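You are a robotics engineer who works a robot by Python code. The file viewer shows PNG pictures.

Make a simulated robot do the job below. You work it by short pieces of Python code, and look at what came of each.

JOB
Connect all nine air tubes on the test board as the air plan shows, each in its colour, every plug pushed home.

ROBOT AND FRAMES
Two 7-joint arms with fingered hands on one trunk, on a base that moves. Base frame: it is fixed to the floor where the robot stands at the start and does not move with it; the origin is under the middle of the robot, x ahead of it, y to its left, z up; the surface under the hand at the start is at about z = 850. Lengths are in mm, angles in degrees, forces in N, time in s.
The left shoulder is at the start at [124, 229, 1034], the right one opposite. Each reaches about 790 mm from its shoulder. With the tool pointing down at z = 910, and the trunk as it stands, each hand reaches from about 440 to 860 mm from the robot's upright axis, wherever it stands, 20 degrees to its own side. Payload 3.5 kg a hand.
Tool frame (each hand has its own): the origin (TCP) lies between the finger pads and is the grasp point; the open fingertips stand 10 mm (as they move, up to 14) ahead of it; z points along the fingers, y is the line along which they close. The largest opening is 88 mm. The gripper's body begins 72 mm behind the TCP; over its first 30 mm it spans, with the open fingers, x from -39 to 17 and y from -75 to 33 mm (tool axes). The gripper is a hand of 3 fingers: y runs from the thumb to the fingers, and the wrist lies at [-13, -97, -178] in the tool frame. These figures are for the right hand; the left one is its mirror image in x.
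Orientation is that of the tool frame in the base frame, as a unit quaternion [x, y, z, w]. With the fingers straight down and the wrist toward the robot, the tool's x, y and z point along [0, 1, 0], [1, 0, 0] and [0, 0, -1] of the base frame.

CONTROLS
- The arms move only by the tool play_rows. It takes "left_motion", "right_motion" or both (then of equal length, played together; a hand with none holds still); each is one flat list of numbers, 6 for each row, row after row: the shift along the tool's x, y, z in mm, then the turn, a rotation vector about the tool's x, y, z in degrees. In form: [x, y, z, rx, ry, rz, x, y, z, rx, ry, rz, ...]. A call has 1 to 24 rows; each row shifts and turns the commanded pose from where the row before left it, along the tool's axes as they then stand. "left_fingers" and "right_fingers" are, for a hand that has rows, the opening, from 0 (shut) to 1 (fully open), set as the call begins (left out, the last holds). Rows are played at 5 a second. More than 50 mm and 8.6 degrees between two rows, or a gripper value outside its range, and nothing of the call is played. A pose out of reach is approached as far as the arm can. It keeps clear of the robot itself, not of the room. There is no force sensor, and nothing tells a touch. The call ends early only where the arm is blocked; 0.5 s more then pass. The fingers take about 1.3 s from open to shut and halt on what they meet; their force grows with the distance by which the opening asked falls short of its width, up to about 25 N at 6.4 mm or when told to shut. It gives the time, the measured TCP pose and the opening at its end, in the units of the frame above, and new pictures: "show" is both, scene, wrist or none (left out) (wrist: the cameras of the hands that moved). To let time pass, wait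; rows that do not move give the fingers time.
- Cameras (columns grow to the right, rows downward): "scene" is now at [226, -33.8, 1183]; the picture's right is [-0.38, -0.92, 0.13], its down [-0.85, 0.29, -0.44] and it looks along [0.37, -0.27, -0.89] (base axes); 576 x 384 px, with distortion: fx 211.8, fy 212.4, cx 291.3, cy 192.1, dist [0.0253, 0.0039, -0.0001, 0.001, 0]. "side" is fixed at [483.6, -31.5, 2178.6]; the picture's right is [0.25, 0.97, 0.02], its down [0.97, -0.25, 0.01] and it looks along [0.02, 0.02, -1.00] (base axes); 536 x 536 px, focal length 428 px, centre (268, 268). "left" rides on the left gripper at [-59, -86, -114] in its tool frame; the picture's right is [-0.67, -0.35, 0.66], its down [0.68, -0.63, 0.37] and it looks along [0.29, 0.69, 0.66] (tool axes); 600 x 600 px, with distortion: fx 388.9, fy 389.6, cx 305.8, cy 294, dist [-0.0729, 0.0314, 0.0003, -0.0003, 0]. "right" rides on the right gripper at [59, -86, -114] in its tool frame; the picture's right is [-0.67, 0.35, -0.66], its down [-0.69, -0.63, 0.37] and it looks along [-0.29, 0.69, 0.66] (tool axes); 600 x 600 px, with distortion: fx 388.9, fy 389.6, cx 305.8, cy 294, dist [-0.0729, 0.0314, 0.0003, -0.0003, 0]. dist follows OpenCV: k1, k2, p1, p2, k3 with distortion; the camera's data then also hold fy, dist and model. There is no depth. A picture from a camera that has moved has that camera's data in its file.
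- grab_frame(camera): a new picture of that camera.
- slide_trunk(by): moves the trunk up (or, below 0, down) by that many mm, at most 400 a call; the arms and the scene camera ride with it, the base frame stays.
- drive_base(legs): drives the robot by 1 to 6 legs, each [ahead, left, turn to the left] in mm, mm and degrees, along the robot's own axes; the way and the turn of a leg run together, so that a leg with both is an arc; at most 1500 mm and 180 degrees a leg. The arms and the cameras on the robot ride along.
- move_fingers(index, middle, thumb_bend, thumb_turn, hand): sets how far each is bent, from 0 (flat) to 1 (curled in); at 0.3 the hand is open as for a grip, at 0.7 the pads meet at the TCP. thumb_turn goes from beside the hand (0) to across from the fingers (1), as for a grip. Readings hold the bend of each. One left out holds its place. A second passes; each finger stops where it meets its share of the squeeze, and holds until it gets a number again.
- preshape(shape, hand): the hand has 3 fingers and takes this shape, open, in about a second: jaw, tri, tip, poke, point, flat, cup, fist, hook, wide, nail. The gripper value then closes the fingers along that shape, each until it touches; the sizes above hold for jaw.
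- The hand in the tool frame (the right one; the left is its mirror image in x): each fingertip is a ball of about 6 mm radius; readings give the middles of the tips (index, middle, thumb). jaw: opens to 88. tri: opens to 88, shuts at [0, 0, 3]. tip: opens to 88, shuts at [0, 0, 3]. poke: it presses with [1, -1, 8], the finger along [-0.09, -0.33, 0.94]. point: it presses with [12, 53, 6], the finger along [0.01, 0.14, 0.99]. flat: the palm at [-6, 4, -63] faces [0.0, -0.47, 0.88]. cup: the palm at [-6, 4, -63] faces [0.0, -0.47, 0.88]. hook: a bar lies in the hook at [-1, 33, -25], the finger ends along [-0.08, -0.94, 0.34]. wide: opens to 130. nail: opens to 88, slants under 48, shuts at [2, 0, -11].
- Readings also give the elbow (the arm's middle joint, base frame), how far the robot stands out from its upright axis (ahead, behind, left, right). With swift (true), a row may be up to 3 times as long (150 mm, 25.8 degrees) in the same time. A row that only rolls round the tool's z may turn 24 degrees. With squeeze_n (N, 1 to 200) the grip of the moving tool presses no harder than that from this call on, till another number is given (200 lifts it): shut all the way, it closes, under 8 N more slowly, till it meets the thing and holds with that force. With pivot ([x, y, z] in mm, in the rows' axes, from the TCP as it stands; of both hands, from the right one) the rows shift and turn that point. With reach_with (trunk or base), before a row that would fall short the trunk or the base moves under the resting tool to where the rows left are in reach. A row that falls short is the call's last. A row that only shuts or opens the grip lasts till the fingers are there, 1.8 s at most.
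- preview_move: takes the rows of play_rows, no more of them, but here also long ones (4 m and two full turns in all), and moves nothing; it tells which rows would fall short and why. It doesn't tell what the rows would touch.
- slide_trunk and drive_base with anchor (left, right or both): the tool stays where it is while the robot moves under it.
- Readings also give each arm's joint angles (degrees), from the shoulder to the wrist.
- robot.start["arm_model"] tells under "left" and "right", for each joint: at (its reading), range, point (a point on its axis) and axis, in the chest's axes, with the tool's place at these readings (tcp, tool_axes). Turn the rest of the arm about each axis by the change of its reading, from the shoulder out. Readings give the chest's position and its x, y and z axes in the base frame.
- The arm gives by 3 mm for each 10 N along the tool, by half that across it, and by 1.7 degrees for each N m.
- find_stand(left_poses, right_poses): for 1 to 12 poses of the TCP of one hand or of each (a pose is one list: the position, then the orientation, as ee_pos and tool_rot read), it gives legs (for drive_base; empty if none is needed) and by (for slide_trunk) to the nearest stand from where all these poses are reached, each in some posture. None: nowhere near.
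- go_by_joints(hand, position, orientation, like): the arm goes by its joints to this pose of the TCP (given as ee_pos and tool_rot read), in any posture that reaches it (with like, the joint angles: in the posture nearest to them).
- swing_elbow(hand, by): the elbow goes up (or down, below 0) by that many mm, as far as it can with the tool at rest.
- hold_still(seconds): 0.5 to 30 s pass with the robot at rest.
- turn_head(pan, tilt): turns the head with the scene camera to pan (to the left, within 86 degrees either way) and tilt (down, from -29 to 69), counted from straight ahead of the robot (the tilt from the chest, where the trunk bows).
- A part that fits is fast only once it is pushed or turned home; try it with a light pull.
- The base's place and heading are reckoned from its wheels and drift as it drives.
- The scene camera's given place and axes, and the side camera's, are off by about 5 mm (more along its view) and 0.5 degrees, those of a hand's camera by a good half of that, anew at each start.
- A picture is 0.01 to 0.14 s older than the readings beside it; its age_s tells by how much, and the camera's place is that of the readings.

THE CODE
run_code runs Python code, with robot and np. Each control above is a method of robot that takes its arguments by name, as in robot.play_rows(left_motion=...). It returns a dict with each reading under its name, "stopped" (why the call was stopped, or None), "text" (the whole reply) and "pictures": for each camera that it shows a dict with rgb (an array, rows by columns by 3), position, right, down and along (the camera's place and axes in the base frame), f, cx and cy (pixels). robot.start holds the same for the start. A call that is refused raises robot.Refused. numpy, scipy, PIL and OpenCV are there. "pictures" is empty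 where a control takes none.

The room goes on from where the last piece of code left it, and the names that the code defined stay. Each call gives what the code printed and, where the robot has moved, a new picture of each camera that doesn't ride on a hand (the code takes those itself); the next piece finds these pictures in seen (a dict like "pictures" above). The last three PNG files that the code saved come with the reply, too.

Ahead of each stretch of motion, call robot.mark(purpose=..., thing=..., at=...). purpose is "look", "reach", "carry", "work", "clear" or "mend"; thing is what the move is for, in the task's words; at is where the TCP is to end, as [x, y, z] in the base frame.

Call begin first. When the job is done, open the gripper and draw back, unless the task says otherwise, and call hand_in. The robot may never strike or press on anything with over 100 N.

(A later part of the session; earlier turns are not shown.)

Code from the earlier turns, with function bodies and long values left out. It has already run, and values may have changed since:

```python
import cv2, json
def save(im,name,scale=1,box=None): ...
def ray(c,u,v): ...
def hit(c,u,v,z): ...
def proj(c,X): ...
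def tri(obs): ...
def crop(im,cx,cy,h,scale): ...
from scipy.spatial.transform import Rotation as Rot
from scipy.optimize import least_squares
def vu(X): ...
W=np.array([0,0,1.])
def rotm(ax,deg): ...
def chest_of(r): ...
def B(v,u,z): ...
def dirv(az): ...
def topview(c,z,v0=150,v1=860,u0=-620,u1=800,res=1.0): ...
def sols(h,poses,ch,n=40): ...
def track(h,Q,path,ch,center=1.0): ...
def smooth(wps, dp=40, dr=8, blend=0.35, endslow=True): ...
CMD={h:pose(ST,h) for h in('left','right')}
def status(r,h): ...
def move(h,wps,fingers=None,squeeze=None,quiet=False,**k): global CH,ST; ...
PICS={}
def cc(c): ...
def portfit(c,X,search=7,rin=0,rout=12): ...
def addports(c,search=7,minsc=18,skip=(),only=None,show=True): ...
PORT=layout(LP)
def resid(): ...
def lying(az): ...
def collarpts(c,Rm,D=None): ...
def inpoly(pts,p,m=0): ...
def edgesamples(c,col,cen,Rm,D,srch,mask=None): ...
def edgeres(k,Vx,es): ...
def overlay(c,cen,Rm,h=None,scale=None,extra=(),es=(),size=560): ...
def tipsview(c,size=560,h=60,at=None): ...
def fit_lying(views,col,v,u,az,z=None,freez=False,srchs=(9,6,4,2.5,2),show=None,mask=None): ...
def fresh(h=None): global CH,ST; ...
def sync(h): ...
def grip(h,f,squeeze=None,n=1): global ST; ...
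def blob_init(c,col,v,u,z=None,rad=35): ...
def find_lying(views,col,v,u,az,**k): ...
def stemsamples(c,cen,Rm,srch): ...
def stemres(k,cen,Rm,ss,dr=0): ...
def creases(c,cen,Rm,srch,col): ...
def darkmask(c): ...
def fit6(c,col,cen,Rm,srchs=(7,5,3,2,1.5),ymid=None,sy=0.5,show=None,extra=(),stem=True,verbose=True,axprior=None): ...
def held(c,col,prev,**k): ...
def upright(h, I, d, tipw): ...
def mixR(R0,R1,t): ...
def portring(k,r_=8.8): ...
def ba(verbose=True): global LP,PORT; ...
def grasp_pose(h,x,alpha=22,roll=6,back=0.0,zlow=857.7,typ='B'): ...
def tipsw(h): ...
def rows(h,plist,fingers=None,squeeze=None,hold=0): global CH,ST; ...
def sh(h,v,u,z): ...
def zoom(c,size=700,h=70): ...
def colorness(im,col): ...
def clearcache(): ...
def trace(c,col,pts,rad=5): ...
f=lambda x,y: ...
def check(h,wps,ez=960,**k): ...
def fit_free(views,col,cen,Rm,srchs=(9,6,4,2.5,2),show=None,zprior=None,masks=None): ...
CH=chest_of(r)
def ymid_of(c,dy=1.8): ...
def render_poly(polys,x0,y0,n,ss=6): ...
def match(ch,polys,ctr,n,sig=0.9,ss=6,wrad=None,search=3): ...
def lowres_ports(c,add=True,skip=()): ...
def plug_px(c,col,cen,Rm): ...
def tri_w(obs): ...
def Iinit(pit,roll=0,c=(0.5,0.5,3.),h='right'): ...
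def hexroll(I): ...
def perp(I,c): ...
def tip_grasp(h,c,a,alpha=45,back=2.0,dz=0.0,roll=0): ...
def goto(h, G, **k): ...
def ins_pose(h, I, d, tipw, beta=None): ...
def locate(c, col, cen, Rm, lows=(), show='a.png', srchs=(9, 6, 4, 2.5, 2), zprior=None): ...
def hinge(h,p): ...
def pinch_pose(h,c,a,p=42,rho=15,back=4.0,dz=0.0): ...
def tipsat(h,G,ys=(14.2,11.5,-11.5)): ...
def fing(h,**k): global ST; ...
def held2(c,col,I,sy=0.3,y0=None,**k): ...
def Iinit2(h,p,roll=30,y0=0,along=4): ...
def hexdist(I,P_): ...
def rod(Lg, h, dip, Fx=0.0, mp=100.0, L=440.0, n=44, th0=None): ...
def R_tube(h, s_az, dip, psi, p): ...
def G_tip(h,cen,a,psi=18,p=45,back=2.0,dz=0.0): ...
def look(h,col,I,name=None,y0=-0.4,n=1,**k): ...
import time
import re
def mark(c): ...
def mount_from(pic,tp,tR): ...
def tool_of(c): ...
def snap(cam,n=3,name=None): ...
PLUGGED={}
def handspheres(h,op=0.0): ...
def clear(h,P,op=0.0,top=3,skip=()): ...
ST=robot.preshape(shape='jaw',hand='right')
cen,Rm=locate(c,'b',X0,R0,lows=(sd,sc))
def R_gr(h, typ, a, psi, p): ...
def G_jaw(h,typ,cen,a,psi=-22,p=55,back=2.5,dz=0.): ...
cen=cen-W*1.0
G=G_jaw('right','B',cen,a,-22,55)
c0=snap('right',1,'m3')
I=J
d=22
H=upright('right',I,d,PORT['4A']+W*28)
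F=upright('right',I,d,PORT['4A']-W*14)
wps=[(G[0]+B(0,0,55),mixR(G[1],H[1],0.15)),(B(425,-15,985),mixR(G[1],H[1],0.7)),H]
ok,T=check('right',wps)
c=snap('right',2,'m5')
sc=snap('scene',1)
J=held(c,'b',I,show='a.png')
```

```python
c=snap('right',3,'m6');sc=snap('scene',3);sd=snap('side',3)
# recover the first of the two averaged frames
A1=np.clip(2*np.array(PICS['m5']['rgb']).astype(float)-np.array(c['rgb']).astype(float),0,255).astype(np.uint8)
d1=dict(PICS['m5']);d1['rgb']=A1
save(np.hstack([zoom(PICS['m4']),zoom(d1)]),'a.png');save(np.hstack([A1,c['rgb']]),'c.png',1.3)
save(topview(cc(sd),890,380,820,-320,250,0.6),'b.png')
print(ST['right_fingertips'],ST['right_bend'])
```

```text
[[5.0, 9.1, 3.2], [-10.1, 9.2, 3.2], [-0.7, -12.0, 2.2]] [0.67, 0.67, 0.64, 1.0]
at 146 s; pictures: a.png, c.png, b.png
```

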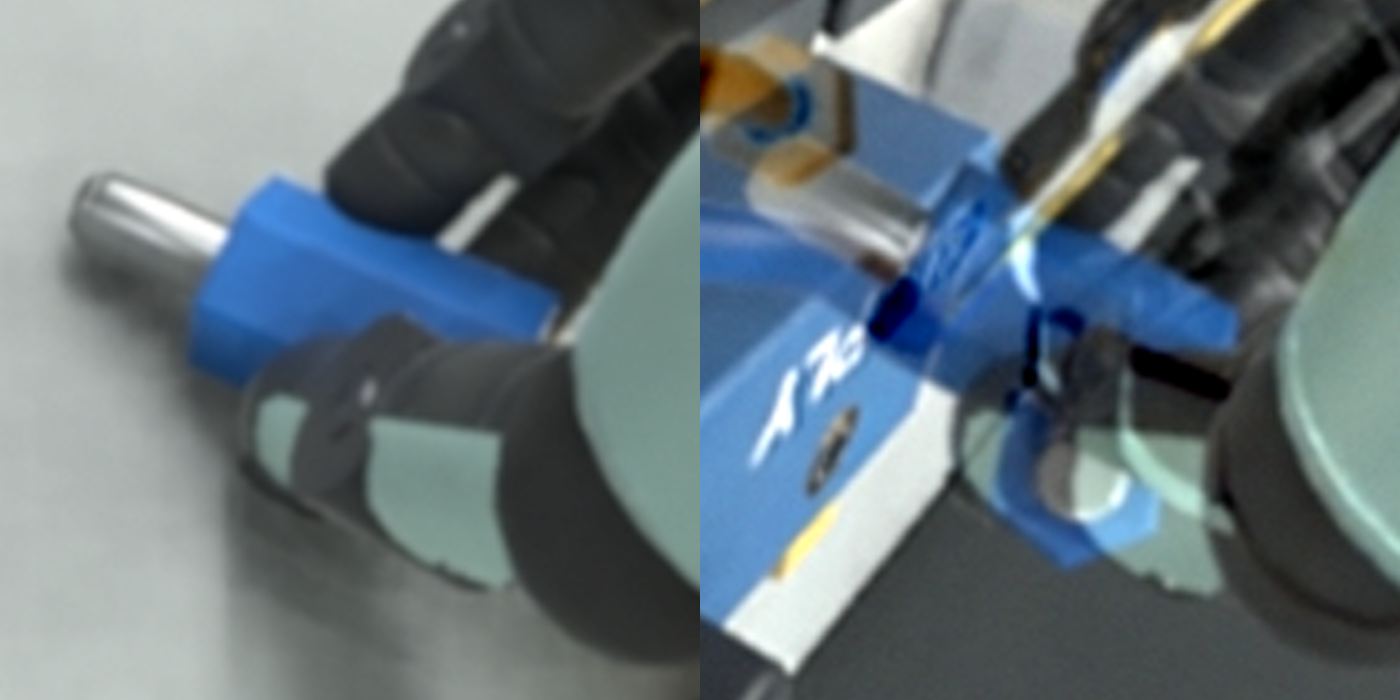

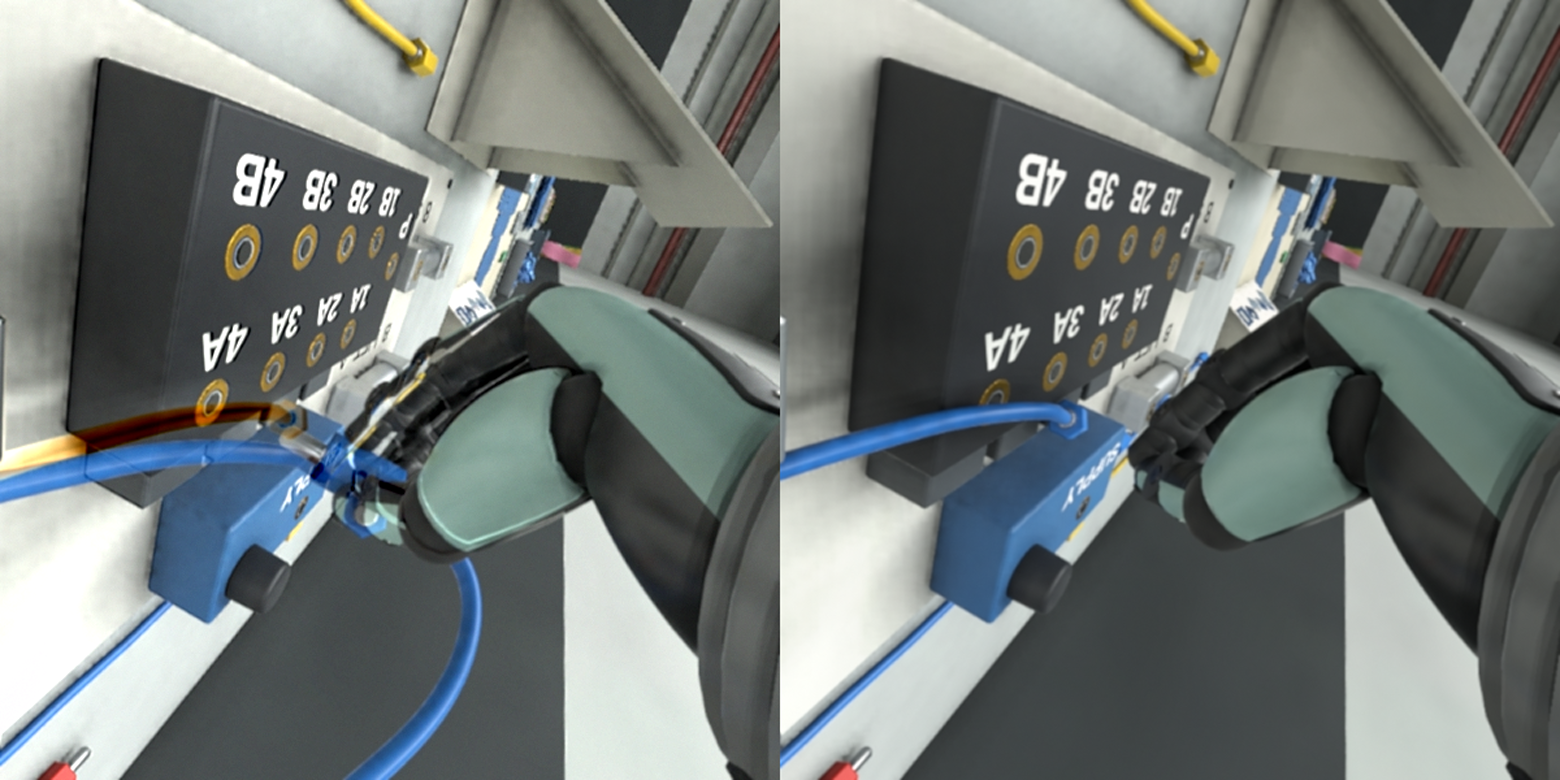

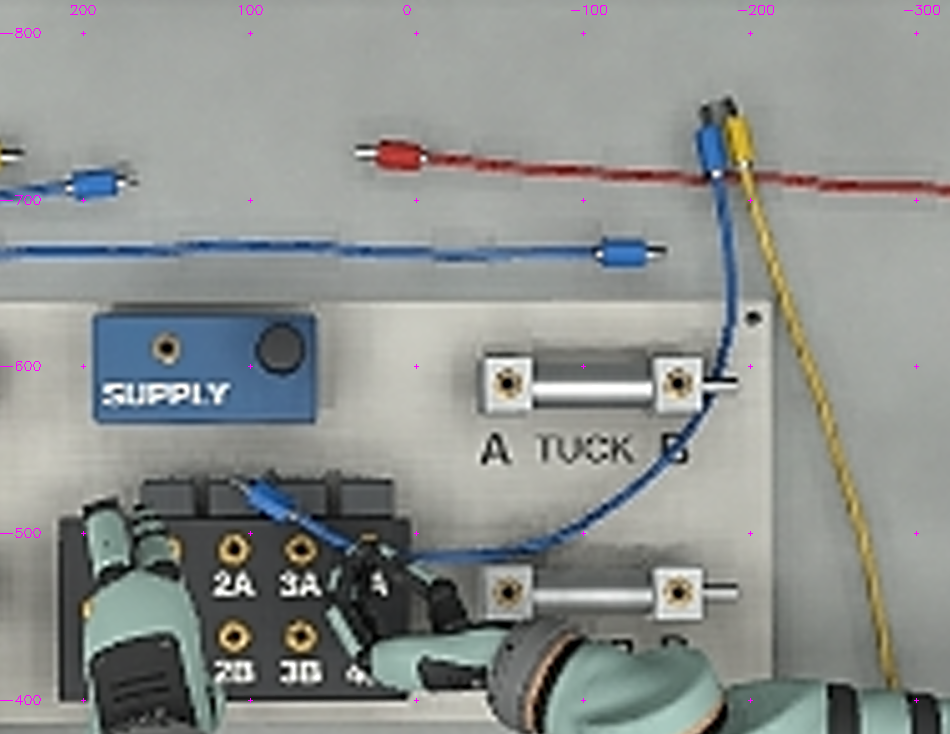

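```python
import mujoco
print(mujoco.__version__)
def mkmodel(mu=0.8,imp=50,noslip=0,tau=0.008,kl=3000.,condim=3,shape='jaw'):
    hv=' '.join('%f %f %f'%(0.0086*np.cos(t),0.0086*np.sin(t),z) for z in(-0.013,0.013) for t in np.arange(6)*np.pi/3)
    F={'index':((5 if shape=='jaw' else 0.3,0,3.3),(-.09,-.33,.94)),'middle':((-9,0,3.),(0.05,-.33,.94)),'thumb':((0.2,0,2.3),(0,.45,.89))}
    s=''
    for n,(p,d) in F.items():
        d=np.array(d);e=-d*0.022
        s+=f'''<body name="{n}" pos="{p[0]/1e3} 0 {p[2]/1e3}" gravcomp="1"><joint name="{n}x" type="slide" axis="1 0 0" stiffness="{kl}" damping="30"/><joint name="{n}y" type="slide" axis="0 1 0" damping="60"/><joint name="{n}z" type="slide" axis="0 0 1" stiffness="{kl*1.5}" damping="30"/>
        <geom name="{n}" type="capsule" fromto="0 0 0 {e[0]} {e[1]} {e[2]}" size="0.006" mass="0.1" contype="2" conaffinity="1" friction="{mu} 0.0003 0.0001" priority="1" condim="{condim}"/></body>'''
    xml=f'''<mujoco><option timestep="0.001" cone="elliptic" impratio="{imp}" noslip_iterations="{noslip}" integrator="implicitfast"/><default><geom solref="{tau} 1" solimp="0.95 0.95 0.001"/></default>
    <asset><mesh name="hex" vertex="{hv}"/></asset><worldbody><body name="tab" mocap="true"><geom name="tab" type="box" size=".2 .2 .02" pos="0 0 -0.02" contype="1" conaffinity="3" friction="0.5"/></body>
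    <body name="hand" mocap="true">{s}</body>
    <body name="plug"><freejoint/><inertial pos="0 0 0" mass="0.012" diaginertia="3e-6 3e-6 2e-6"/><geom name="hex" type="mesh" mesh="hex" contype="1" conaffinity="3" friction="0.5"/><geom type="capsule" fromto="0 0 0.013 0 0 0.024" size="0.003" contype="1" conaffinity="3"/><geom type="capsule" fromto="0 0 -0.013 0 0 -0.03" size="0.003" contype="1" conaffinity="3"/></body></worldbody></mujoco>'''
    return mujoco.MjModel.from_xml_string(xml)
def simgrip(m,typ,psi,p,Fq,low=0.,use=('index','middle','thumb'),air=None,M=(0,0,0),Tm=6.,back=2.5,dy=0.,verbose=False,late=(),roll=0.):
    # low: height of the lowest fingertip's underside over the table at contact; air: 'out' offset for a free plug
    d=mujoco.MjData(m);a_=dirv(0);Rp=lying(0)@rotm([0,0,1],roll);cp=np.array([0,0,7.45 if air is None else 100.]);R=R_gr('right',typ,a_,psi,p)
    sg=1 if typ=='B' else -1;nrm=np.array([-sg*np.cos(np.radians(p)),0,np.sin(np.radians(p))])
    P0={n:m.body(n).pos*1e3+np.array([0,-13.5 if n=='thumb' else 13.5,0]) for n in use}
    mid=np.array([-2. if len(use)==3 else 0.2,0,2.8]);tp=cp-a_*back-R@mid+dy*np.cross(W,a_)
    if air is None: tp[2]+=6+low-min((tp+R@x)[2] for x in P0.values())
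    else: tp-=R@nrm*air
    q=lambda R_:np.roll(Rot.from_matrix(R_).as_quat(),1)
    d.mocap_pos[1]=tp/1e3;d.mocap_quat[1]=q(R);d.qpos[9:12]=cp/1e3;d.qpos[12:16]=q(Rp)
    names=('index','middle','thumb');sgn=np.array([-1,-1,1.]);iy=np.array([1,4,7]);act=np.array([n in use for n in names])
    d.qpos[iy]=np.where(act,-sgn*0.018,-sgn*0.3);aim=d.qpos[iy].copy();pid=m.body('plug').id;hist=[];lt=np.array([n in late for n in names])
    for i in range(int(Tm*1000)):
        t=i*1e-3;on=act&(~lt|(t>1.2));share=np.array([Fq/max(1,on[:2].sum())]*2+[Fq]);k=np.array([4000,4000,8000.])
        aim+=np.where(on,sgn*0.025e-3,0);aim=np.where(sgn>0,np.minimum(aim,0.0),np.maximum(aim,0.0))
        f=k*(aim-d.qpos[iy]);over=sgn*f>share*1.05;aim=np.where(over,d.qpos[iy]+sgn*share*1.05/k,aim);f=k*(aim-d.qpos[iy])
        cen_=-(d.qpos[1]*on[0]+d.qpos[7])*300*on
        d.qfrc_applied[iy]=f+cen_
        w_=np.clip((t-2.)/1.,0,1);d.xfrc_applied[pid,3:]=R@np.array(M)*1e-3*w_-d.xmat[pid].reshape(3,3)@d.qvel[12:15]*2e-4
        d.xfrc_applied[pid,:3]=[0,0,0.012*9.81 if air is not None and t<1 else 0]
        if t>1.6: d.mocap_pos[0,2]=-min(0.1,(t-1.6)*0.05)
        mujoco.mj_step(m,d)
        if i%500==499:
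            c_=R.T@(d.qpos[9:12]*1e3-tp);Rr=R.T@d.xmat[pid].reshape(3,3);at=Rr[:,2]
            if np.linalg.norm(c_)>25: return 'lost %.1fs'%t
            tips=np.array([R.T@(d.body(n).xpos*1e3-tp) for n in names]);loc=(tips-c_)@Rr;ang=np.degrees(np.arctan2(loc[:,1],loc[:,0]));off=np.linalg.norm(loc[:,:2],axis=1)*np.sin(np.radians(ang%60-30))
            hist.append('p%.0f yaw%.0f thumb%.1f w%.1f'%(np.degrees(np.arctan2(at[0]*sg,at[2])),np.degrees(np.arcsin(at[1])),abs(off[2]),tips[0,1]-tips[2,1]-12))
    return hist if verbose else hist[-1]
t0=time.time();m=mkmodel(shape='tip');print(simgrip(m,'B',18,45,22,use=('index','thumb'),verbose=True),time.time()-t0)
```

```text
3.10.0
lost 2.5s 0.44914746284484863
at 146 s; pictures: none, as the robot has not moved
```

```python
from concurrent.futures import ThreadPoolExecutor
import os;print(os.cpu_count())
def calib(**k):
    mt=mkmodel(shape='tip',**k);mj=mkmodel(**k);P2=('index','thumb')
    return [simgrip(mt,'B',18,45,22,use=P2),simgrip(mt,'B',18,45,22,use=P2,low=1),simgrip(mt,'B',0,45,10,use=P2,low=2),simgrip(mt,'B',0,45,20,use=P2,low=2),simgrip(mj,'B',0,68,22),simgrip(mj,'B',-22,55,22,air=2.,roll=0,M=(0,0,0))]
for k in [dict(mu=.8,imp=50,noslip=0,tau=.008),dict(mu=.8,imp=50,noslip=0,tau=.02),dict(mu=1,imp=10,noslip=0,tau=.02),dict(mu=1,imp=100,noslip=0,tau=.02),dict(mu=1,imp=10,noslip=3,tau=.02),dict(mu=.6,imp=10,noslip=3,tau=.02)]:
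    print(k,calib(**k))
```

```text
2
{'mu': 0.8, 'imp': 50, 'noslip': 0, 'tau': 0.008} ['lost 2.5s', 'lost 1.0s', 'p-14 yaw-3 thumb1.7 w8.6', 'p-3 yaw-70 thumb0.6 w-11.7', 'p-4 yaw-23 thumb6.8 w-11.2', 'lost 5.0s']
{'mu': 0.8, 'imp': 50, 'noslip': 0, 'tau': 0.02} ['lost 1.0s', 'lost 2.0s', 'p28 yaw-2 thumb2.3 w-10.8', 'lost 1.5s', 'lost 2.0s', 'lost 2.0s']
{'mu': 1, 'imp': 10, 'noslip': 0, 'tau': 0.02} ['lost 2.0s', 'lost 2.0s', 'lost 2.0s', 'lost 2.0s', 'lost 2.0s', 'lost 1.0s']
{'mu': 1, 'imp': 100, 'noslip': 0, 'tau': 0.02} ['lost 1.0s', 'lost 2.0s', 'p78 yaw-10 thumb1.3 w-9.7', 'lost 2.0s', 'lost 1.0s', 'lost 5.5s']
{'mu': 1, 'imp': 10, 'noslip': 3, 'tau': 0.02} ['lost 1.5s', 'lost 2.0s', 'p52 yaw-2 thumb0.7 w-10.1', 'p-31 yaw-75 thumb0.0 w-12.0', 'lost 1.0s', 'p2 yaw27 thumb3.9 w-12.0']
{'mu': 0.6, 'imp': 10, 'noslip': 3, 'tau': 0.02} ['lost 2.0s', 'lost 2.0s', 'lost 2.0s', 'lost 2.0s', 'lost 2.0s', 'lost 1.0s']
at 146 s; pictures: none, as the robot has not moved
```

```python
mt=mkmodel(shape='tip',tau=.005,mu=1,imp=50)
print(simgrip(mt,'B',0,45,22,use=('index','thumb'),air=0,roll=30,verbose=True))
for k in [dict(mu=1,imp=10,noslip=0,tau=.005),dict(mu=1,imp=100,noslip=0,tau=.005),dict(mu=1,imp=10,noslip=3,tau=.005),dict(mu=.6,imp=10,noslip=3,tau=.005),dict(mu=.6,imp=100,noslip=0,tau=.005)]:
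    print(k,calib(**k))
```

```text
['p45 yaw-4 thumb0.1 w9.4', 'p45 yaw-4 thumb0.1 w9.4', 'p8 yaw-5 thumb0.1 w9.4', 'p-18 yaw-5 thumb0.1 w9.4', 'p-32 yaw-4 thumb0.1 w9.4', 'p-38 yaw-3 thumb0.1 w9.4', 'p-41 yaw-3 thumb0.1 w9.4', 'p-43 yaw-3 thumb0.1 w9.4', 'p-43 yaw-3 thumb0.1 w9.4', 'p-44 yaw-3 thumb0.1 w9.4', 'p-44 yaw-3 thumb0.1 w9.4', 'p-44 yaw-3 thumb0.1 w9.4']
{'mu': 1, 'imp': 10, 'noslip': 0, 'tau': 0.005} ['lost 2.0s', 'lost 2.0s', 'p-32 yaw-2 thumb0.6 w12.4', 'p-44 yaw-3 thumb0.1 w9.9', 'lost 2.5s', 'lost 3.5s']
{'mu': 1, 'imp': 100, 'noslip': 0, 'tau': 0.005} ['p6 yaw-5 thumb3.1 w9.4', 'lost 5.5s', 'p-28 yaw-0 thumb1.2 w13.1', 'p-29 yaw-3 thumb0.2 w9.8', 'p43 yaw8 thumb1.8 w7.5', 'p2 yaw-25 thumb4.0 w-7.6']
{'mu': 1, 'imp': 10, 'noslip': 3, 'tau': 0.005} ['p-7 yaw-5 thumb1.7 w9.3', 'p-19 yaw-9 thumb0.4 w8.3', 'p-46 yaw1 thumb5.1 w14.5', 'p-83 yaw1 thumb3.3 w9.8', 'p22 yaw-2 thumb5.4 w8.8', 'p72 yaw11 thumb4.0 w11.6']
{'mu': 0.6, 'imp': 10, 'noslip': 3, 'tau': 0.005} ['p-7 yaw-5 thumb1.7 w9.3', 'lost 2.0s', 'p-46 yaw1 thumb5.1 w14.5', 'p-80 yaw1 thumb3.0 w9.8', 'p14 yaw2 thumb0.9 w-11.2', 'p3 yaw-1 thumb3.2 w-10.6']
{'mu': 0.6, 'imp': 100, 'noslip': 0, 'tau': 0.005} ['p5 yaw-5 thumb3.0 w9.4', 'lost 4.0s', 'p-26 yaw-1 thumb0.9 w13.1', 'p-32 yaw-3 thumb0.1 w9.8', 'p9 yaw-0 thumb1.9 w-10.8', 'p2 yaw-2 thumb3.6 w-10.6']
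at 146 s; pictures: none, as the robot has not moved
```

```python
MS=[mkmodel(mu=.8,imp=100,tau=.005),mkmodel(mu=.8,imp=10,noslip=3,tau=.005)]
def sc_(r,p):
    if r.startswith('lost'): return '  X  '
    pp,yw,th,w=[float(x) for x in re.findall(r'-?\d+\.?\d*',r)]
    if w<3 or abs(pp-p)>25: return '  x  '
    return '%3d/%d'%(pp-p,min(9,th))
def Mv(typ,p,k,mag=25):
    sg=1 if typ=='B' else -1;n=np.array([-sg*np.cos(np.radians(p)),0,np.sin(np.radians(p))])
    return [np.array([0,sg*mag,0]),n*mag,-n*mag][k]
t0=time.time()
print('in air, B p55: rows out, cols Fq x model x moment')
for out in(-6,-4,-2,0,2):
    print(out,' | '.join(' '.join(sc_(simgrip(m,'B',0,55,F,air=out,roll=30,M=Mv('B',55,k),Tm=8),55) for m in MS for k in(0,1,2)) for F in(10,22)))
print(time.time()-t0)
```

```text
in air, B p55: rows out, cols Fq x model x moment
-6   4/3   x    -2/3  -3/4   x    -6/4 |   x     x     X     x     x     x  
-4   6/2  -7/2  -3/2   1/2 -13/2  -5/2 |  -9/2   x   -12/2 -10/2   x   -14/2
-2   7/0  -6/0  -5/0   7/0 -14/1  -6/0 |  -2/1 -17/0 -10/0  -2/0   x     x  
0  12/0   1/0  -2/0  24/1   4/1   2/1 |   3/0   x     x    21/1   x     x  
2   5/1 -24/1   x    25/3   8/3   x   |   x     X     x     x     X     x  
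54.014185190200806
at 146 s; pictures: none, as the robot has not moved
```

```python
t0=time.time()
print('in air F=12; cols model x moment')
for typ,p in(('B',45),('B',60),('A',45),('A',60),('A',72)):
    for out in(-3,-1,1):
        print(typ,p,out,' '.join(sc_(simgrip(m,typ,0,p,12,air=out,roll=30,M=Mv(typ,p,k),Tm=8),p) for m in MS for k in(0,1,2)))
print(time.time()-t0)
```

```text
in air F=12; cols model x moment
B 45 -3   7/1  -4/1  -4/1   2/1 -13/1  -6/1
B 45 -1   8/0  -7/0  -6/0  10/0  -8/0 -11/0
B 45 1   3/0 -20/1   x     x     7/2   x  
B 60 -3   5/1  -9/1  -7/1   1/1 -22/2 -12/2
B 60 -1  12/0   1/0  -1/0  25/0   5/0   3/0
B 60 1  11/1  -2/1  -5/1  25/2   6/2   2/2
A 45 -3 -18/3   x     x   -22/2   x     x  
A 45 -1   7/0  -3/0   x    22/2   3/1   x  
A 45 1   7/0  -9/0  -8/0   6/0 -14/0 -21/1
A 60 -3   5/2  -2/2  -4/2  24/4   5/3  -5/2
A 60 -1   8/1  -5/1  -8/1  20/2  -5/1  -9/0
A 60 1  12/0  -1/0  -1/0  16/0  -8/0  -2/0
A 72 -3   5/2  -7/2 -10/2  21/3  -3/2  -8/2
A 72 -1  12/1  -1/1   0/1  22/1  -6/0  -1/1
A 72 1  12/0  -1/0   0/0  20/0  -8/1  -1/0
71.45278477668762
at 146 s; pictures: none, as the robot has not moved
```

```python
t0=time.time()
print('table F=12; cols low(0,1) x model x moment(0,2)')
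for typ,p in(('B',58),('A',58),('A',72)):
    for psi in(-24,-16,-10,-4,4,12):
        print(typ,p,psi,' | '.join(' '.join(sc_(simgrip(m,typ,psi,p,12,low=lo,M=Mv(typ,p,k),Tm=7),p) for m in MS for k in(0,2)) for lo in(0,1)))
print(time.time()-t0)
```

```text
table F=12; cols low(0,1) x model x moment(0,2)
B 58 -24   3/2   x    15/5   x   |   X     X   -25/4   x  
B 58 -16   8/1  -5/1  15/5  -2/4 |   9/3  -4/3  14/6  -3/5
B 58 -10   1/1 -12/2   5/5  -9/5 |   2/1 -11/1   1/6 -13/5
B 58 -4  -3/0 -15/0 -16/5   x   |   3/1 -13/1 -20/0   x  
B 58 4   2/2 -22/3 -25/0   x   |   X     x   -19/0   x  
B 58 12   X     x   -21/2   x   |   X     x     x     x  
A 58 -24  -2/5 -17/3 -12/4 -17/3 |   X     x   -10/4 -14/3
A 58 -16   9/3  -1/3   8/5  -1/5 |   X     x     6/5  -4/6
A 58 -10   4/2  -8/2  -1/6  -9/6 |   7/0  -6/1  -1/6 -11/6
A 58 -4   0/1 -16/1   1/6  -6/5 |  -2/0 -17/0  -5/4 -19/4
A 58 4  -2/2 -25/1 -19/1   x   |   1/3 -24/1 -19/0   x  
A 58 12   X     X   -24/2   x   |   X     X    -7/2 -25/1
A 72 -24   X     X     8/5  -3/5 |   X     X    -4/6 -15/6
A 72 -16  10/2   1/2   7/5  -3/5 |   X     2/1  10/5  -2/6
A 72 -10   9/1  -1/1  -4/5 -12/6 |   9/3   0/3  -2/6 -12/6
A 72 -4   0/1 -11/1  -2/6  -8/6 |   0/3 -13/3  -1/6  -9/5
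A 72 4  -5/0   x   -14/3   x   |   1/1 -23/1 -20/1   x  
A 72 12 -11/3   X     x     x   |   X     X     x     x  
100.40196681022644
at 146 s; pictures: none, as the robot has not moved
```

```python
c=PICS['m6']
save(np.hstack([cv2.resize(crop(c,225,322,40,8),(640,640)),cv2.resize(crop(sc,248,158,20,16),(640,640))]),'a.png')
```

```text
at 146 s; pictures: a.png
```

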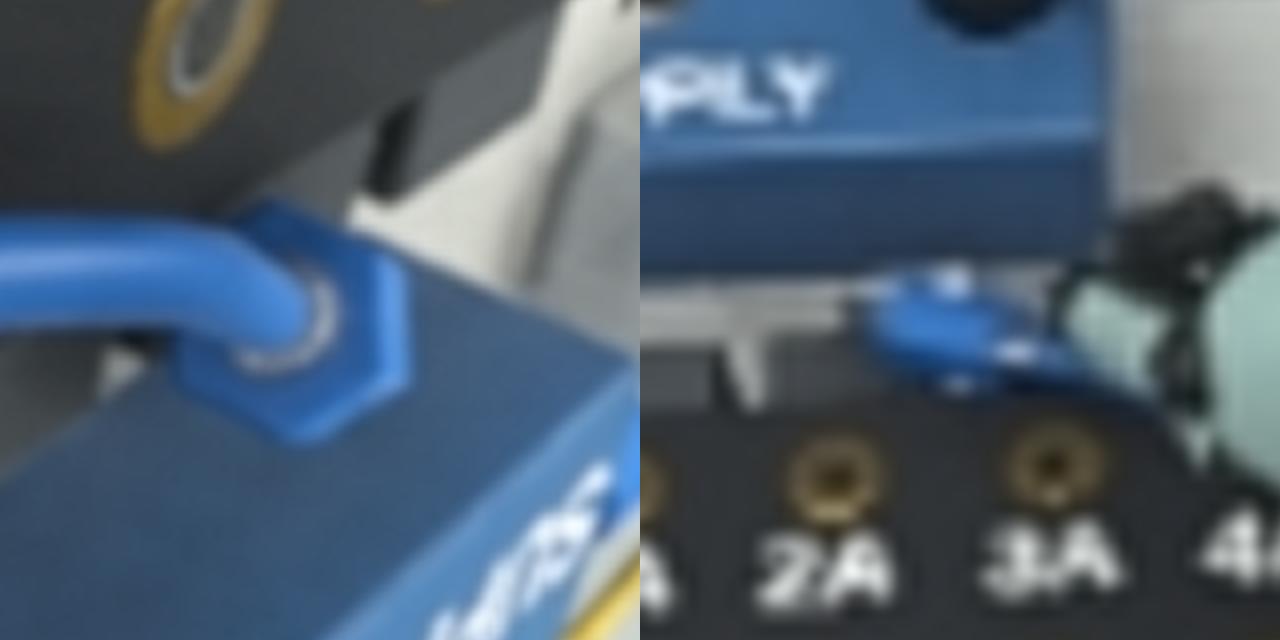

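```python
ps=proj(cc(sd),B(521,88,890))
X,e=tri([(cc(c),225+(300-320)/8,322+(322-320)/8),(cc(sc),248+(930-960)/16,158+(325-320)/16),(cc(sd),*ps)]);print(vu(X),e)
# hexagon corners of the rear face give the roll
k=cc(c);cor=np.array([[275,198],[405,258],[408,385],[305,445],[180,385]])/8+[225-40,322-40]
a=dirv(58)*np.cos(0.1)+W*np.sin(-0.0)
for q in cor:
    o,r_=ray(k,*q);t=((X-13*a-o)@a)/(r_@a);Y=o+t*r_-(X-13*a);print(round(np.degrees(np.arctan2(Y[2],Y@np.cross(W,a)))),np.linalg.norm(Y).round(1))
print(vu(X-k['position']))
```

```text
[520.1  90.2 901.1] [array([0.9, 2.4]), array([0.7, 0.4]), array([ 0.7, -0.1])]
-18 8.4
45 11.5
89 12.5
131 10.2
-159 7.2
[117.  192.8 -77. ]
at 146 s; pictures: none, as the robot has not moved
```

```python
a=dirv(58)*np.cos(0.17)-W*np.sin(0.17);cen=B(520,90,903)
G=G_jaw('right','B',cen,a,0,55);H=(G[0]-G[1][:,2]*42,G[1])
wps=[H];ok,T=check('right',wps);print(clear('right',G,0.15,5),clear('right',H,0.3,3));assert ok
robot.mark(purpose='mend',thing='blue tube plug, grip it again',at=G[0].tolist())
move('right',wps,fingers=0.45)
c=snap('right',3,'n1');sc=snap('scene',3);sd=snap('side',3)
save(c,'c.png',1.3);q=proj(cc(c),cen);save(cv2.resize(crop(c,int(q[0]),int(q[1]),70,5),(700,700)),'a.png')
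```

```text
track {'Q': [26.0, -14.0, -16.0, 105.0, 3.0, -112.0, 105.0], 'err': 0.0, 'mg': 9.0, 'ez': 918.0, 'card': 227.0, 'self': -31.0, 'trav': 129.0}
21 rows: every row is in reach
[('middle/manifold', -2.4), ('thumb/manifold', 2.3), ('index/manifold', 4.3), ('index/supply', 25.8), ('middle/supply', 31.0)] [('middle/manifold', 35.6), ('thumb/manifold', 40.3), ('index/manifold', 41.5)]
right vu [508.8  74.1 946.1] meas-cmd(vu) [-0.5  0.8  1.5] rot [-0.1 -0.1 -0. ] w 38.9 q [  28  -10  -20  105    9 -117  112] elbow [ 207.4 -120.1  944.3] t 150.7 stopped: None
at 151 s; pictures: scene, side, c.png, a.png
```

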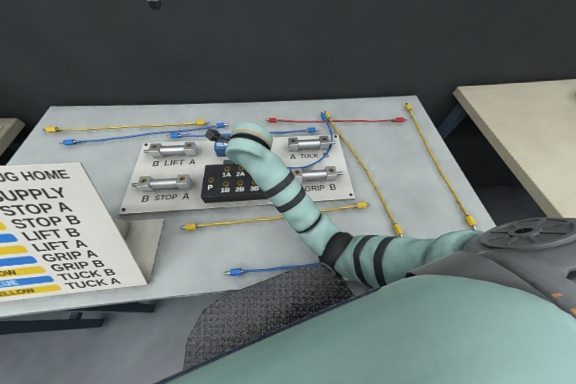

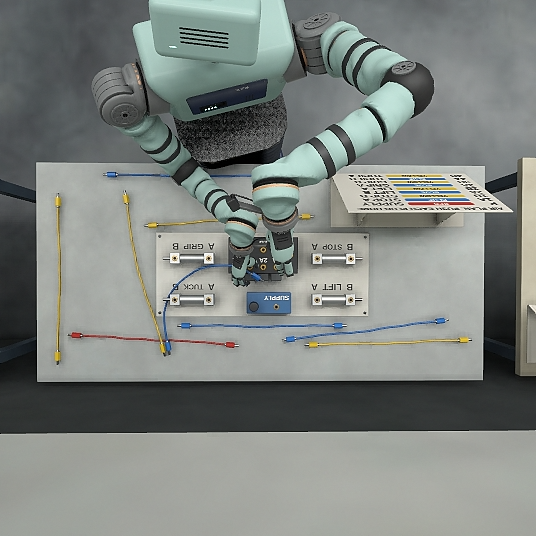

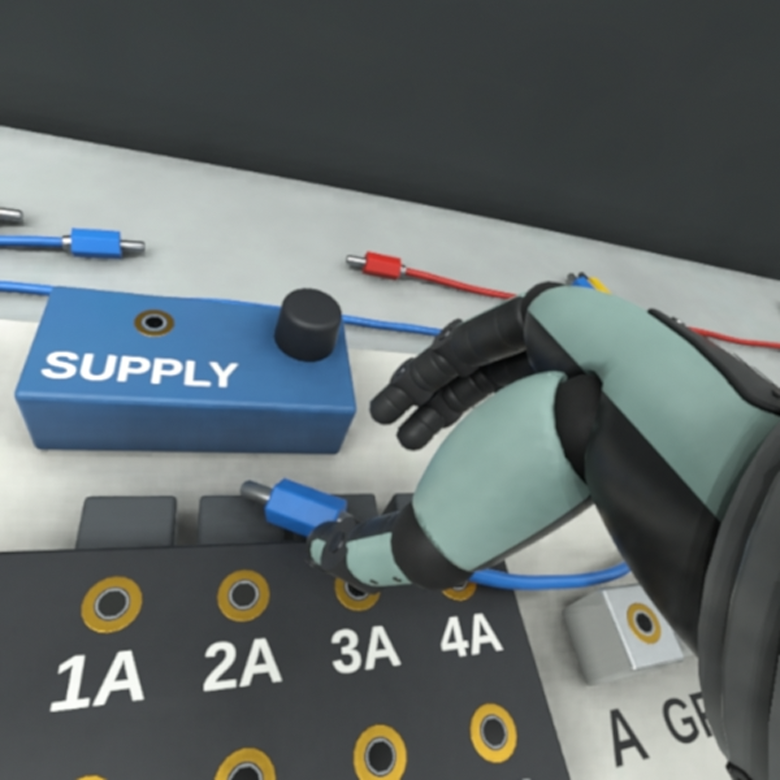

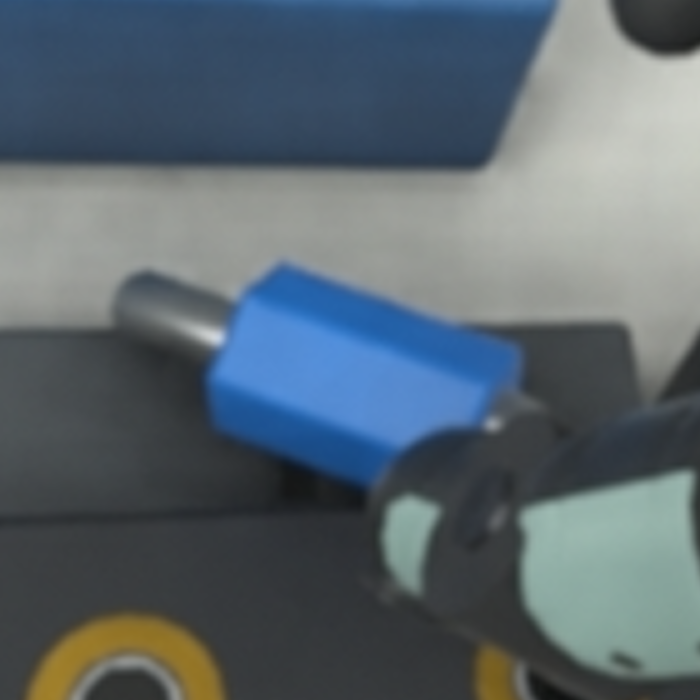

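```python
R0=rotm(np.cross(W,dirv(58)),10)@lying(58)
best=None
for roll in(0,20,40):
    ca,Ra=fit_free([c],'b',cen,R0@rotm([0,0,1],roll),show='r%d.png'%roll)
```

```text
plug [516.8  88.5 901.4] az 59.5 dip 12.6 tip [530.3 111.4 895.5] 93 0.07
plug [516.8  88.5 901.4] az 59.2 dip 12.9 tip [530.4 111.3 895.3] 92 0.13
plug [516.8  88.5 901.4] az 59.2 dip 13.0 tip [530.4 111.2 895.3] 92 0.14
at 151 s; pictures: r0.png, r20.png, r40.png
```

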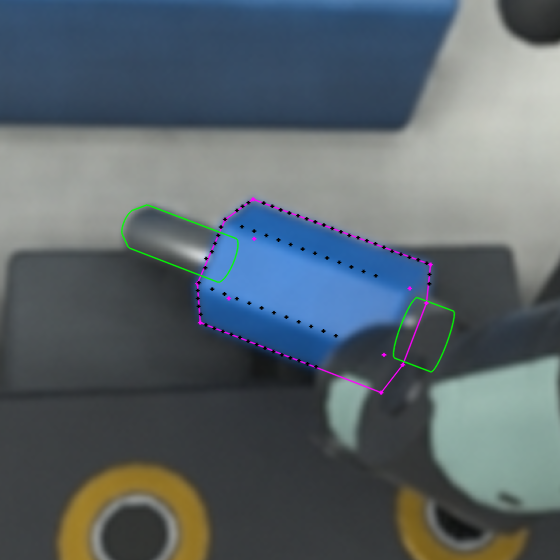

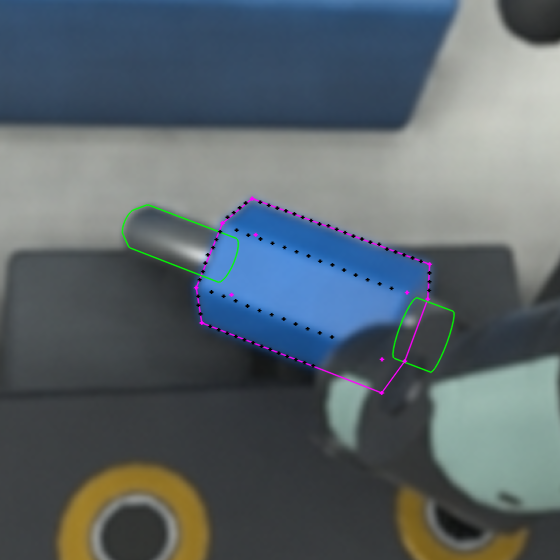

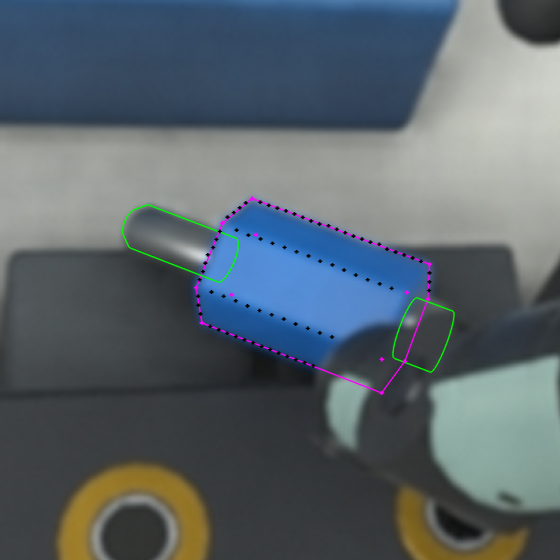

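```python
ca,Ra=fit_free([c],'b',cen,R0,show='a.png');a=Ra[:,2]
X,e=tri([(cc(c),*proj(cc(c),ca-13*a)),(cc(PICS['m6']),222.0,322.0)]);print(vu(X+13*a),e)
X2,R2=locate(c,'b',ca,Ra,lows=(sd,sc))
def corner_tilt(Rm):
    a=Rm[:,2];l=np.cross(W,a);l/=np.linalg.norm(l);up=np.cross(a,l);return (np.degrees(np.arctan2(Rm[:,0]@up,Rm[:,0]@l))+30)%60-30
print('left corner is up by',corner_tilt(Ra))
addports(c)
# coil tops
for px in[(88,497),(175,497),(200,496),(375,494)]:
    q=np.array(px)/1.3;print([vu(hit(cc(c),*q,z)) for z in(888,892)])
q=proj(cc(PICS['m6']),np.array([B(533,u_,z) for u_ in(14,) for z in(886,890,894)]));print(q*1.3)
save(PICS['m6'],'b.png',2)
```

```text
plug [516.8  88.5 901.4] az 59.5 dip 12.6 tip [530.3 111.4 895.5] 93 0.07
[517.1  88.4 902. ] [array([ 0.3, -1. ]), array([-0. , -0.9])]
plug [516.8  88.5 901.4] az 59.1 dip 13.0 tip [530.4 111.2 895.3] 92 0.11
  used side 0.947 [-0.02  0.76]
  -> [518.5  88.  898.3] [0.6 0.5 1.5] corner tilt -30
left corner is up by -25.44010597213244
right 1A(-2.6,2.2|116/3) 2A(-2.5,2.1|99/3) 3B(-2.8,2.4|123/39) 4B(-2.5,2.3|135/6) SUP(-1.6,1.4|67/6) GRIPA(-1.9,1.9|75/5)
[array([529.7, 164.8, 888. ]), array([527.7, 163.9, 892. ])]
[array([529.5, 135.2, 888. ]), array([527.5, 135. , 892. ])]
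[array([529.8, 126.2, 888. ]), array([527.8, 126.2, 892. ])]
[array([529.8,  55.4, 888. ]), array([527.7,  56.9, 892. ])]
[[136.87249454 512.58352978]
 [146.18781067 517.84265695]
 [155.60206934 523.14677336]]
at 151 s; pictures: a.png, b.png
```

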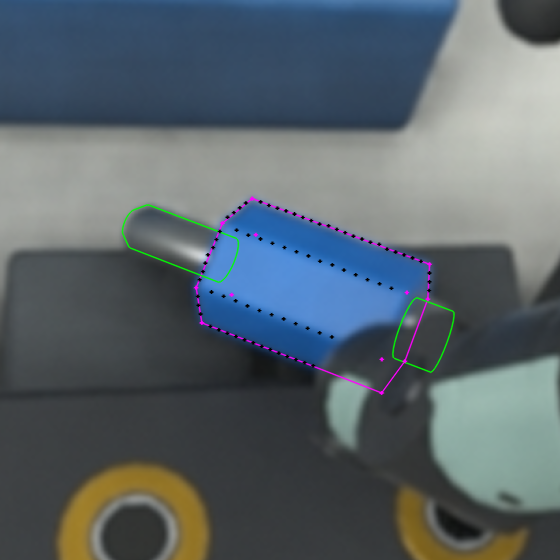

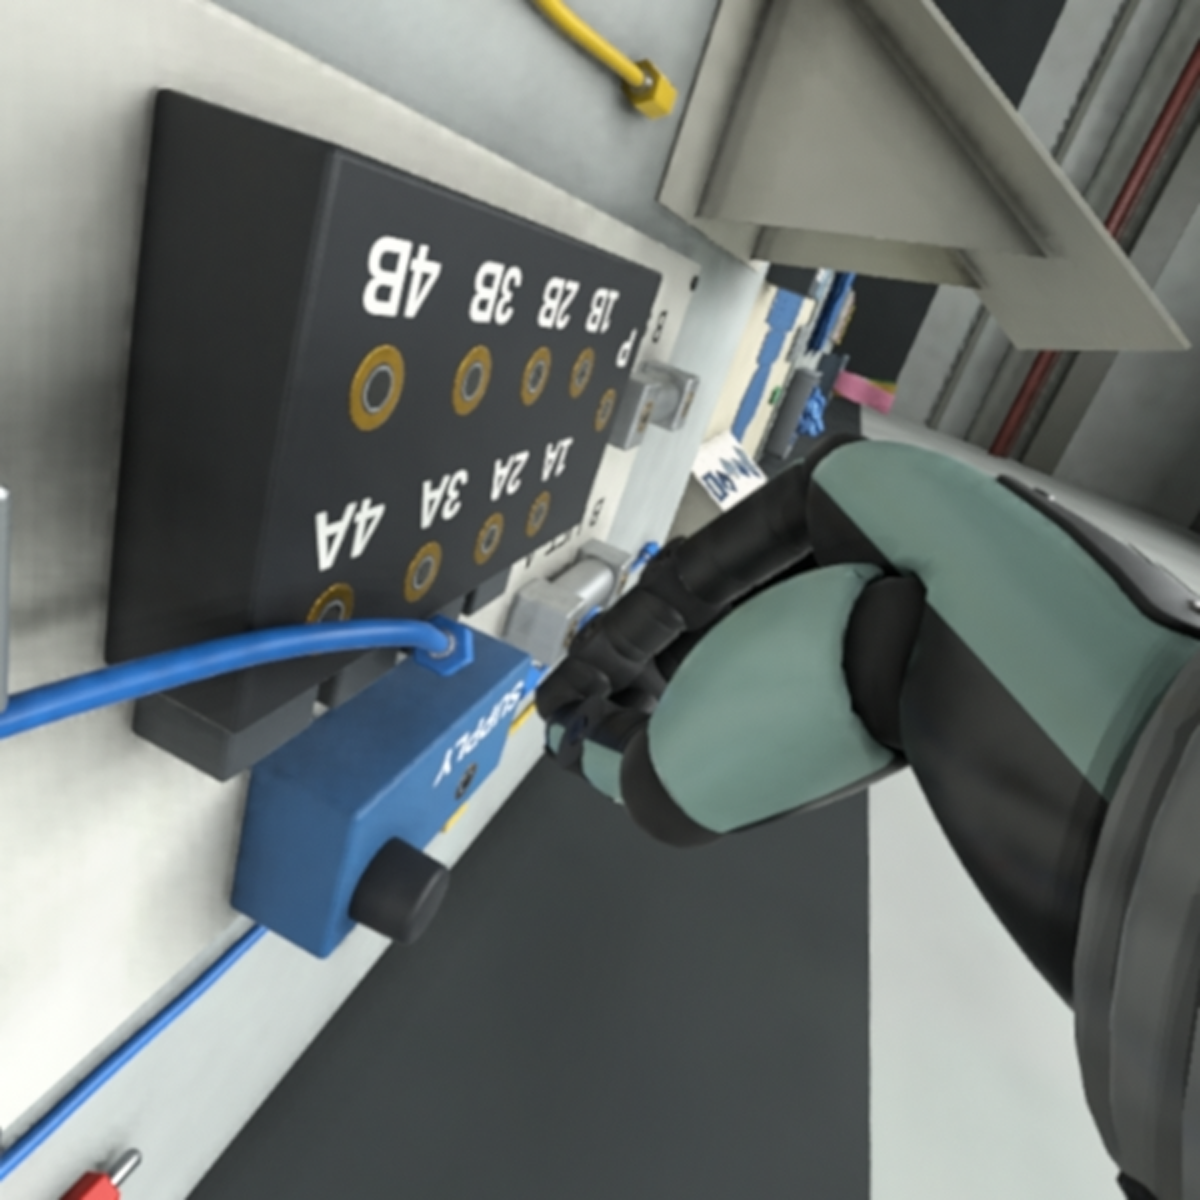

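```python
cen=ca+W*0.3;Rm=Ra;a=Rm[:,2]
G=G_jaw('right','B',cen,a,5,55,dz=-0.5)
for n,o in(('index',(5,11.5,3.3)),('middle',(-9,11.5,3)),('thumb',(0,-11.5,2.3)),('thumb open',(0,-19,2.3))): print(n,vu(G[0]+G[1]@np.array(o)))
I=Iinit(55,30,(0,0,4))
def showsol(h,P,n=3):
    S=sols(h,[P],CH,60)[0];S.sort(key=lambda s:-s[2][3,2])
    for s in S[::max(1,len(S)//n)]: print('    ',np.round(s[0]).astype(int),'mg %d ez %d'%(s[1],s[2][3,2]))
print('G');showsol('right',G)
for d in(-110,-90,-70,-50):
    F=upright('right',I,d,PORT['4A']-W*14);print(d,clear('right',F,top=5)[3:]);showsol('right',F)
```

```text
index [529.   86.1 902.8]
middle [521.8  75.2 897.8]
thumb [506.8  93.8 903.8]
thumb open [500.5  97.7 904.4]
G
     [ 119   14 -140   97   77  -49 -168] mg 4 ez 1323
     [ 103   28 -118   97 -145   72  -35] mg 18 ez 1269
     [  38    7  -33   96   34 -121  136] mg 30 ez 968
-110 [('middle/manifold', 15.1), ('index/supply', 35.5)]
     [  99   -6 -133   44 -124  124 -146] mg 13 ez 1189
     [  56  -19  -11   43   11 -159  104] mg 4 ez 1039
     [ 56 -19 -11  43  52 159 145] mg 4 ez 1039
     [ 56 -19 -11  43  52 159 145] mg 4 ez 1039
-90 [('middle/manifold', 15.1), ('index/board', 38.9)]
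     [ 107   -1 -133   68 -126  108 -131] mg 14 ez 1236
     [ 42 -14 -28  68  67 143 142] mg 9 ez 986
     [  41  -16  -24   68   -9 -138   69] mg 6 ez 984
     [  40  -18  -22   68  -13 -135   66] mg 5 ez 984
-70 [('camera/manifold', 28.8), ('index/board', 38.9)]
     [ 114    1 -135   87 -134   95 -119] mg 11 ez 1271
     [  84   17  -99   88  160  142 -167] mg 4 ez 1155
     [ 34  -4 -39  87  85 129 141] mg 18 ez 954
     [  30  -10  -33   87  -16 -120   43] mg 12 ez 948
-50 [('index/board', 38.9), ('thumb/board', 43.5)]
     [ 118    3 -139  102 -150   86 -108] mg 7 ez 1294
     [  83   25 -102  103  157  128 -163] mg 7 ez 1162
     [  34   11  -50  102    8 -119   45] mg 33 ez 954
at 151 s; pictures: none, as the robot has not moved
```

```python
def go(h,wps,ezmin=945,**k):
    kk={x:k[x] for x in k if x in('dp','dr','blend')}
    path=smooth([CMD[h]]+wps,**kk);T=track(h,ST[h+'_joint angles'],path[1:],CH)
    assert T['ez'][0]>ezmin and T['card'][0]>15,{k_:np.round(v[0]).tolist() for k_,v in T.items() if k_!='hist'}
    return move(h,wps,**k)
def elbow(h,by):
    global ST,CH
    ST=robot.swing_elbow(hand=h,by=by);CH=chest_of(ST);status(ST,h)
elbow('right',90)
c=snap('right',2,'n2');print(ST['right_fingertips'])
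ca,Ra=fit_free([c],'b',cen,Rm,srchs=(6,4,2.5,2),show='a.png');addports(c)
```

```text
right vu [509.7  75.7 946.6] meas-cmd(vu) [0.4 2.5 2. ] rot [-0.2  0.  -0. ] w 39.0 q [  50   24  -50  106   55 -131  163] elbow [ 345.7 -223.6 1028.6] t 152.1 stopped: None
[[5.2, 25.6, 2.8], [-8.3, 26.5, 2.7], [0.2, -27.3, 3.4]]
plug [517.4  87.5 902.4] az 60.1 dip 11.5 tip [530.7 110.6 896.9] 93 0.12
right 1A(-0.1,0.3|120/3) 2A(0.3,0.2|104/3) 3B(0.9,1.0|87/30) 4B(1.1,0.3|103/4) SUP(-0.1,-0.4|64/7) GRIPA(0.9,-0.1|76/5)
at 152 s; pictures: scene, side, a.png
```

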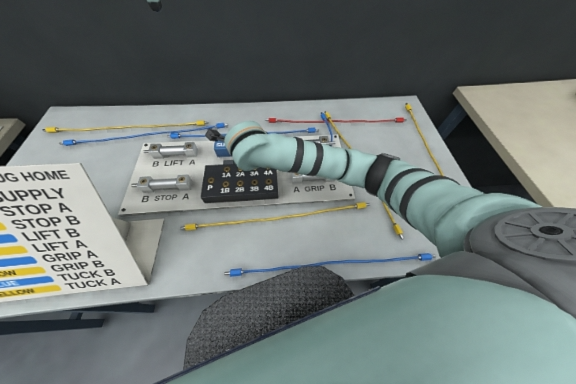

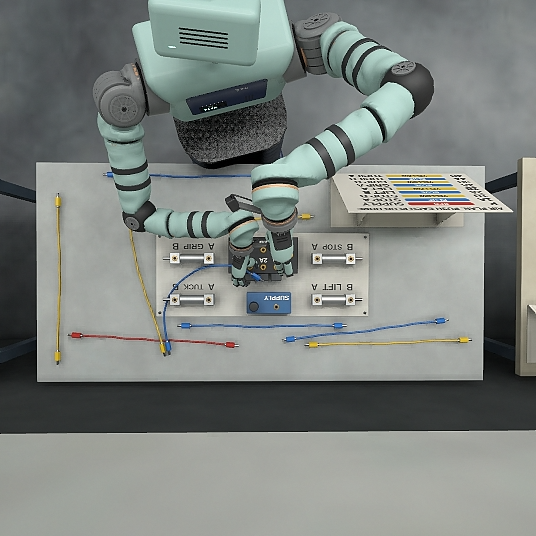

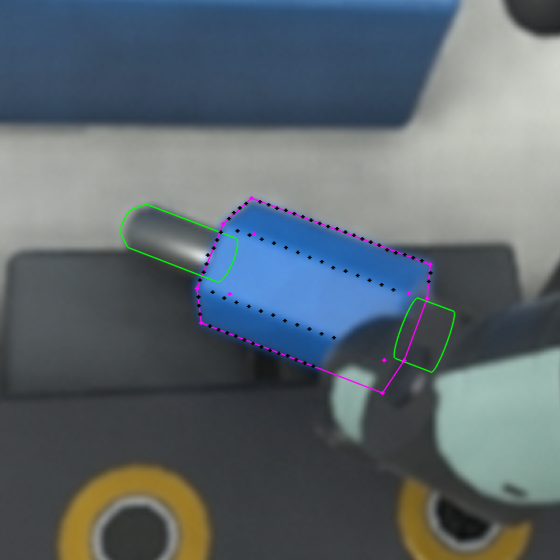

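```python
def fix(c,search=7,skip=(),verbose=True):
    # take the reading's noise out of a hand picture by the ports it shows
    ks=[];uv=[]
    for k,X in PORT.items():
        if k in skip or k in PLUGGED: continue
        f=portfit(c,X,search)
        if f is not None and f[1]>25 and f[2]<0.3*f[1]: ks.append(k);uv.append(f[0])
    tp,tR=tool_of(c)
    def mod(e):
        Q=Rot.from_rotvec(np.radians(e[3:])).as_matrix();d=dict(c);d['position']=tp+e[:3]+Q@(np.array(c['position'])-tp)
        for n in('right','down','along'): d[n]=Q@np.array(c[n])
        return d
    if ks:
        Xs=np.array([PORT[k] for k in ks]);uv=np.array(uv)
        s=least_squares(lambda e:np.r_[((np.atleast_2d(proj(cc(mod(e)),Xs))-uv)/0.3).ravel(),e/[.7,.7,.7,.15,.15,.15]],np.zeros(6),loss='soft_l1',f_scale=2)
        d=mod(s.x)
        if verbose: print('fix by',ks,vu(s.x[:3]),s.x[3:].round(2),'rms px %.2f'%(0.3*np.sqrt(np.mean(s.fun[:-6]**2))))
    else: d=dict(c)
    d['tool']=tool_of(d);d['nfix']=len(ks);return d
c=fix(PICS['n2']);c1=fix(PICS['n1']);c6=fix(PICS['m6'])
cen,Rm=fit_free([c,c1],'b',cen,Rm,srchs=(4,2.5,2));a=Rm[:,2]
X,e=tri([(cc(c),*proj(cc(c),cen-13*a)),(cc(c6),222.0,322.0)]);print(vu(X+13*a),e)
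print('true-cmd',vu(c['tool'][0]-CMD['right'][0]),vu(c1['tool'][0]-CMD['right'][0]))
```

```text
fix by ['1A', '2A', '4B', 'SUP', 'GRIPA'] [ 0.2  0.1 -0.6] [-0.01 -0.01 -0.04] rms px 0.05
fix by ['1A', '2A', '4B', 'SUP', 'GRIPA'] [ 0.6 -0.9  0.8] [-0.05  0.02  0.03] rms px 0.05
fix by ['2A', '2B', '3A', '3B', '4B'] [-0.1 -0.9  0.1] [ 0.04 -0.06  0.03] rms px 0.09
plug [517.5  87.5 902. ] az 59.6 dip 12.3 tip [531.  110.5 896.2] 178 0.13
[517.5  87.6 902.3] [array([ 0.1, -0.2]), array([-0. , -0.1])]
true-cmd [0.8 1.3 2.3] [-0.1  1.8  1.8]
at 152 s; pictures: none, as the robot has not moved
```

```python
OFF={'right':B(0.6,1.5,1.9),'left':np.zeros(3)}
def aim(h,P): return (P[0]-OFF[h],P[1])
def seen_pose(h,n=1,name=None,upd=0.7,**k):
    c=fix(snap(h,n),**k)
    if name: PICS[name]=c
    o=c['tool'][0]-CMD[h][0];w_=upd if c['nfix']>=2 else upd*0.5
    if upd: OFF[h]=OFF[h]*(1-w_)+o*w_
    print('true',vu(c['tool'][0]),'true-cmd',vu(o));return c
G=G_jaw('right','B',cen,a,5,55,dz=-0.5)
go('right',[aim('right',G)],fingers=0.28,dp=14)
c=seen_pose('right',1,'n3',upd=0.3);print('target',vu(G[0]),ST['right_fingertips'])
tp,tR=c['tool'];print('plug in hand',(tR.T@(cen-tp)).round(1))
save(overlay(c,cen,Rm,size=700),'a.png')
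```

```text
right vu [517.3  85.4 906.1] meas-cmd(vu) [1.  0.9 2.9] rot [-0.5  0.1  0.3] w 23.6 q [  48   20  -48   98   51 -122  154] elbow [ 332.7 -210.9 1012.8] t 154.2 stopped: None
fix by ['1A', '2A', '4A', '4B', 'SUP'] [-0.1  0.3  0.2] [ 0.   -0.04  0.04] rms px 17.96
true [516.8  86.  907. ] true-cmd [0.5 1.5 3.7]
target [517.   86.  905.1] [[4.7, 18.5, 3.1], [-8.3, 17.5, 2.4], [-0.1, -19.6, 3.4]]
plug in hand [-0.4  0.2  5.3]
at 154 s; pictures: scene, side, a.png
```

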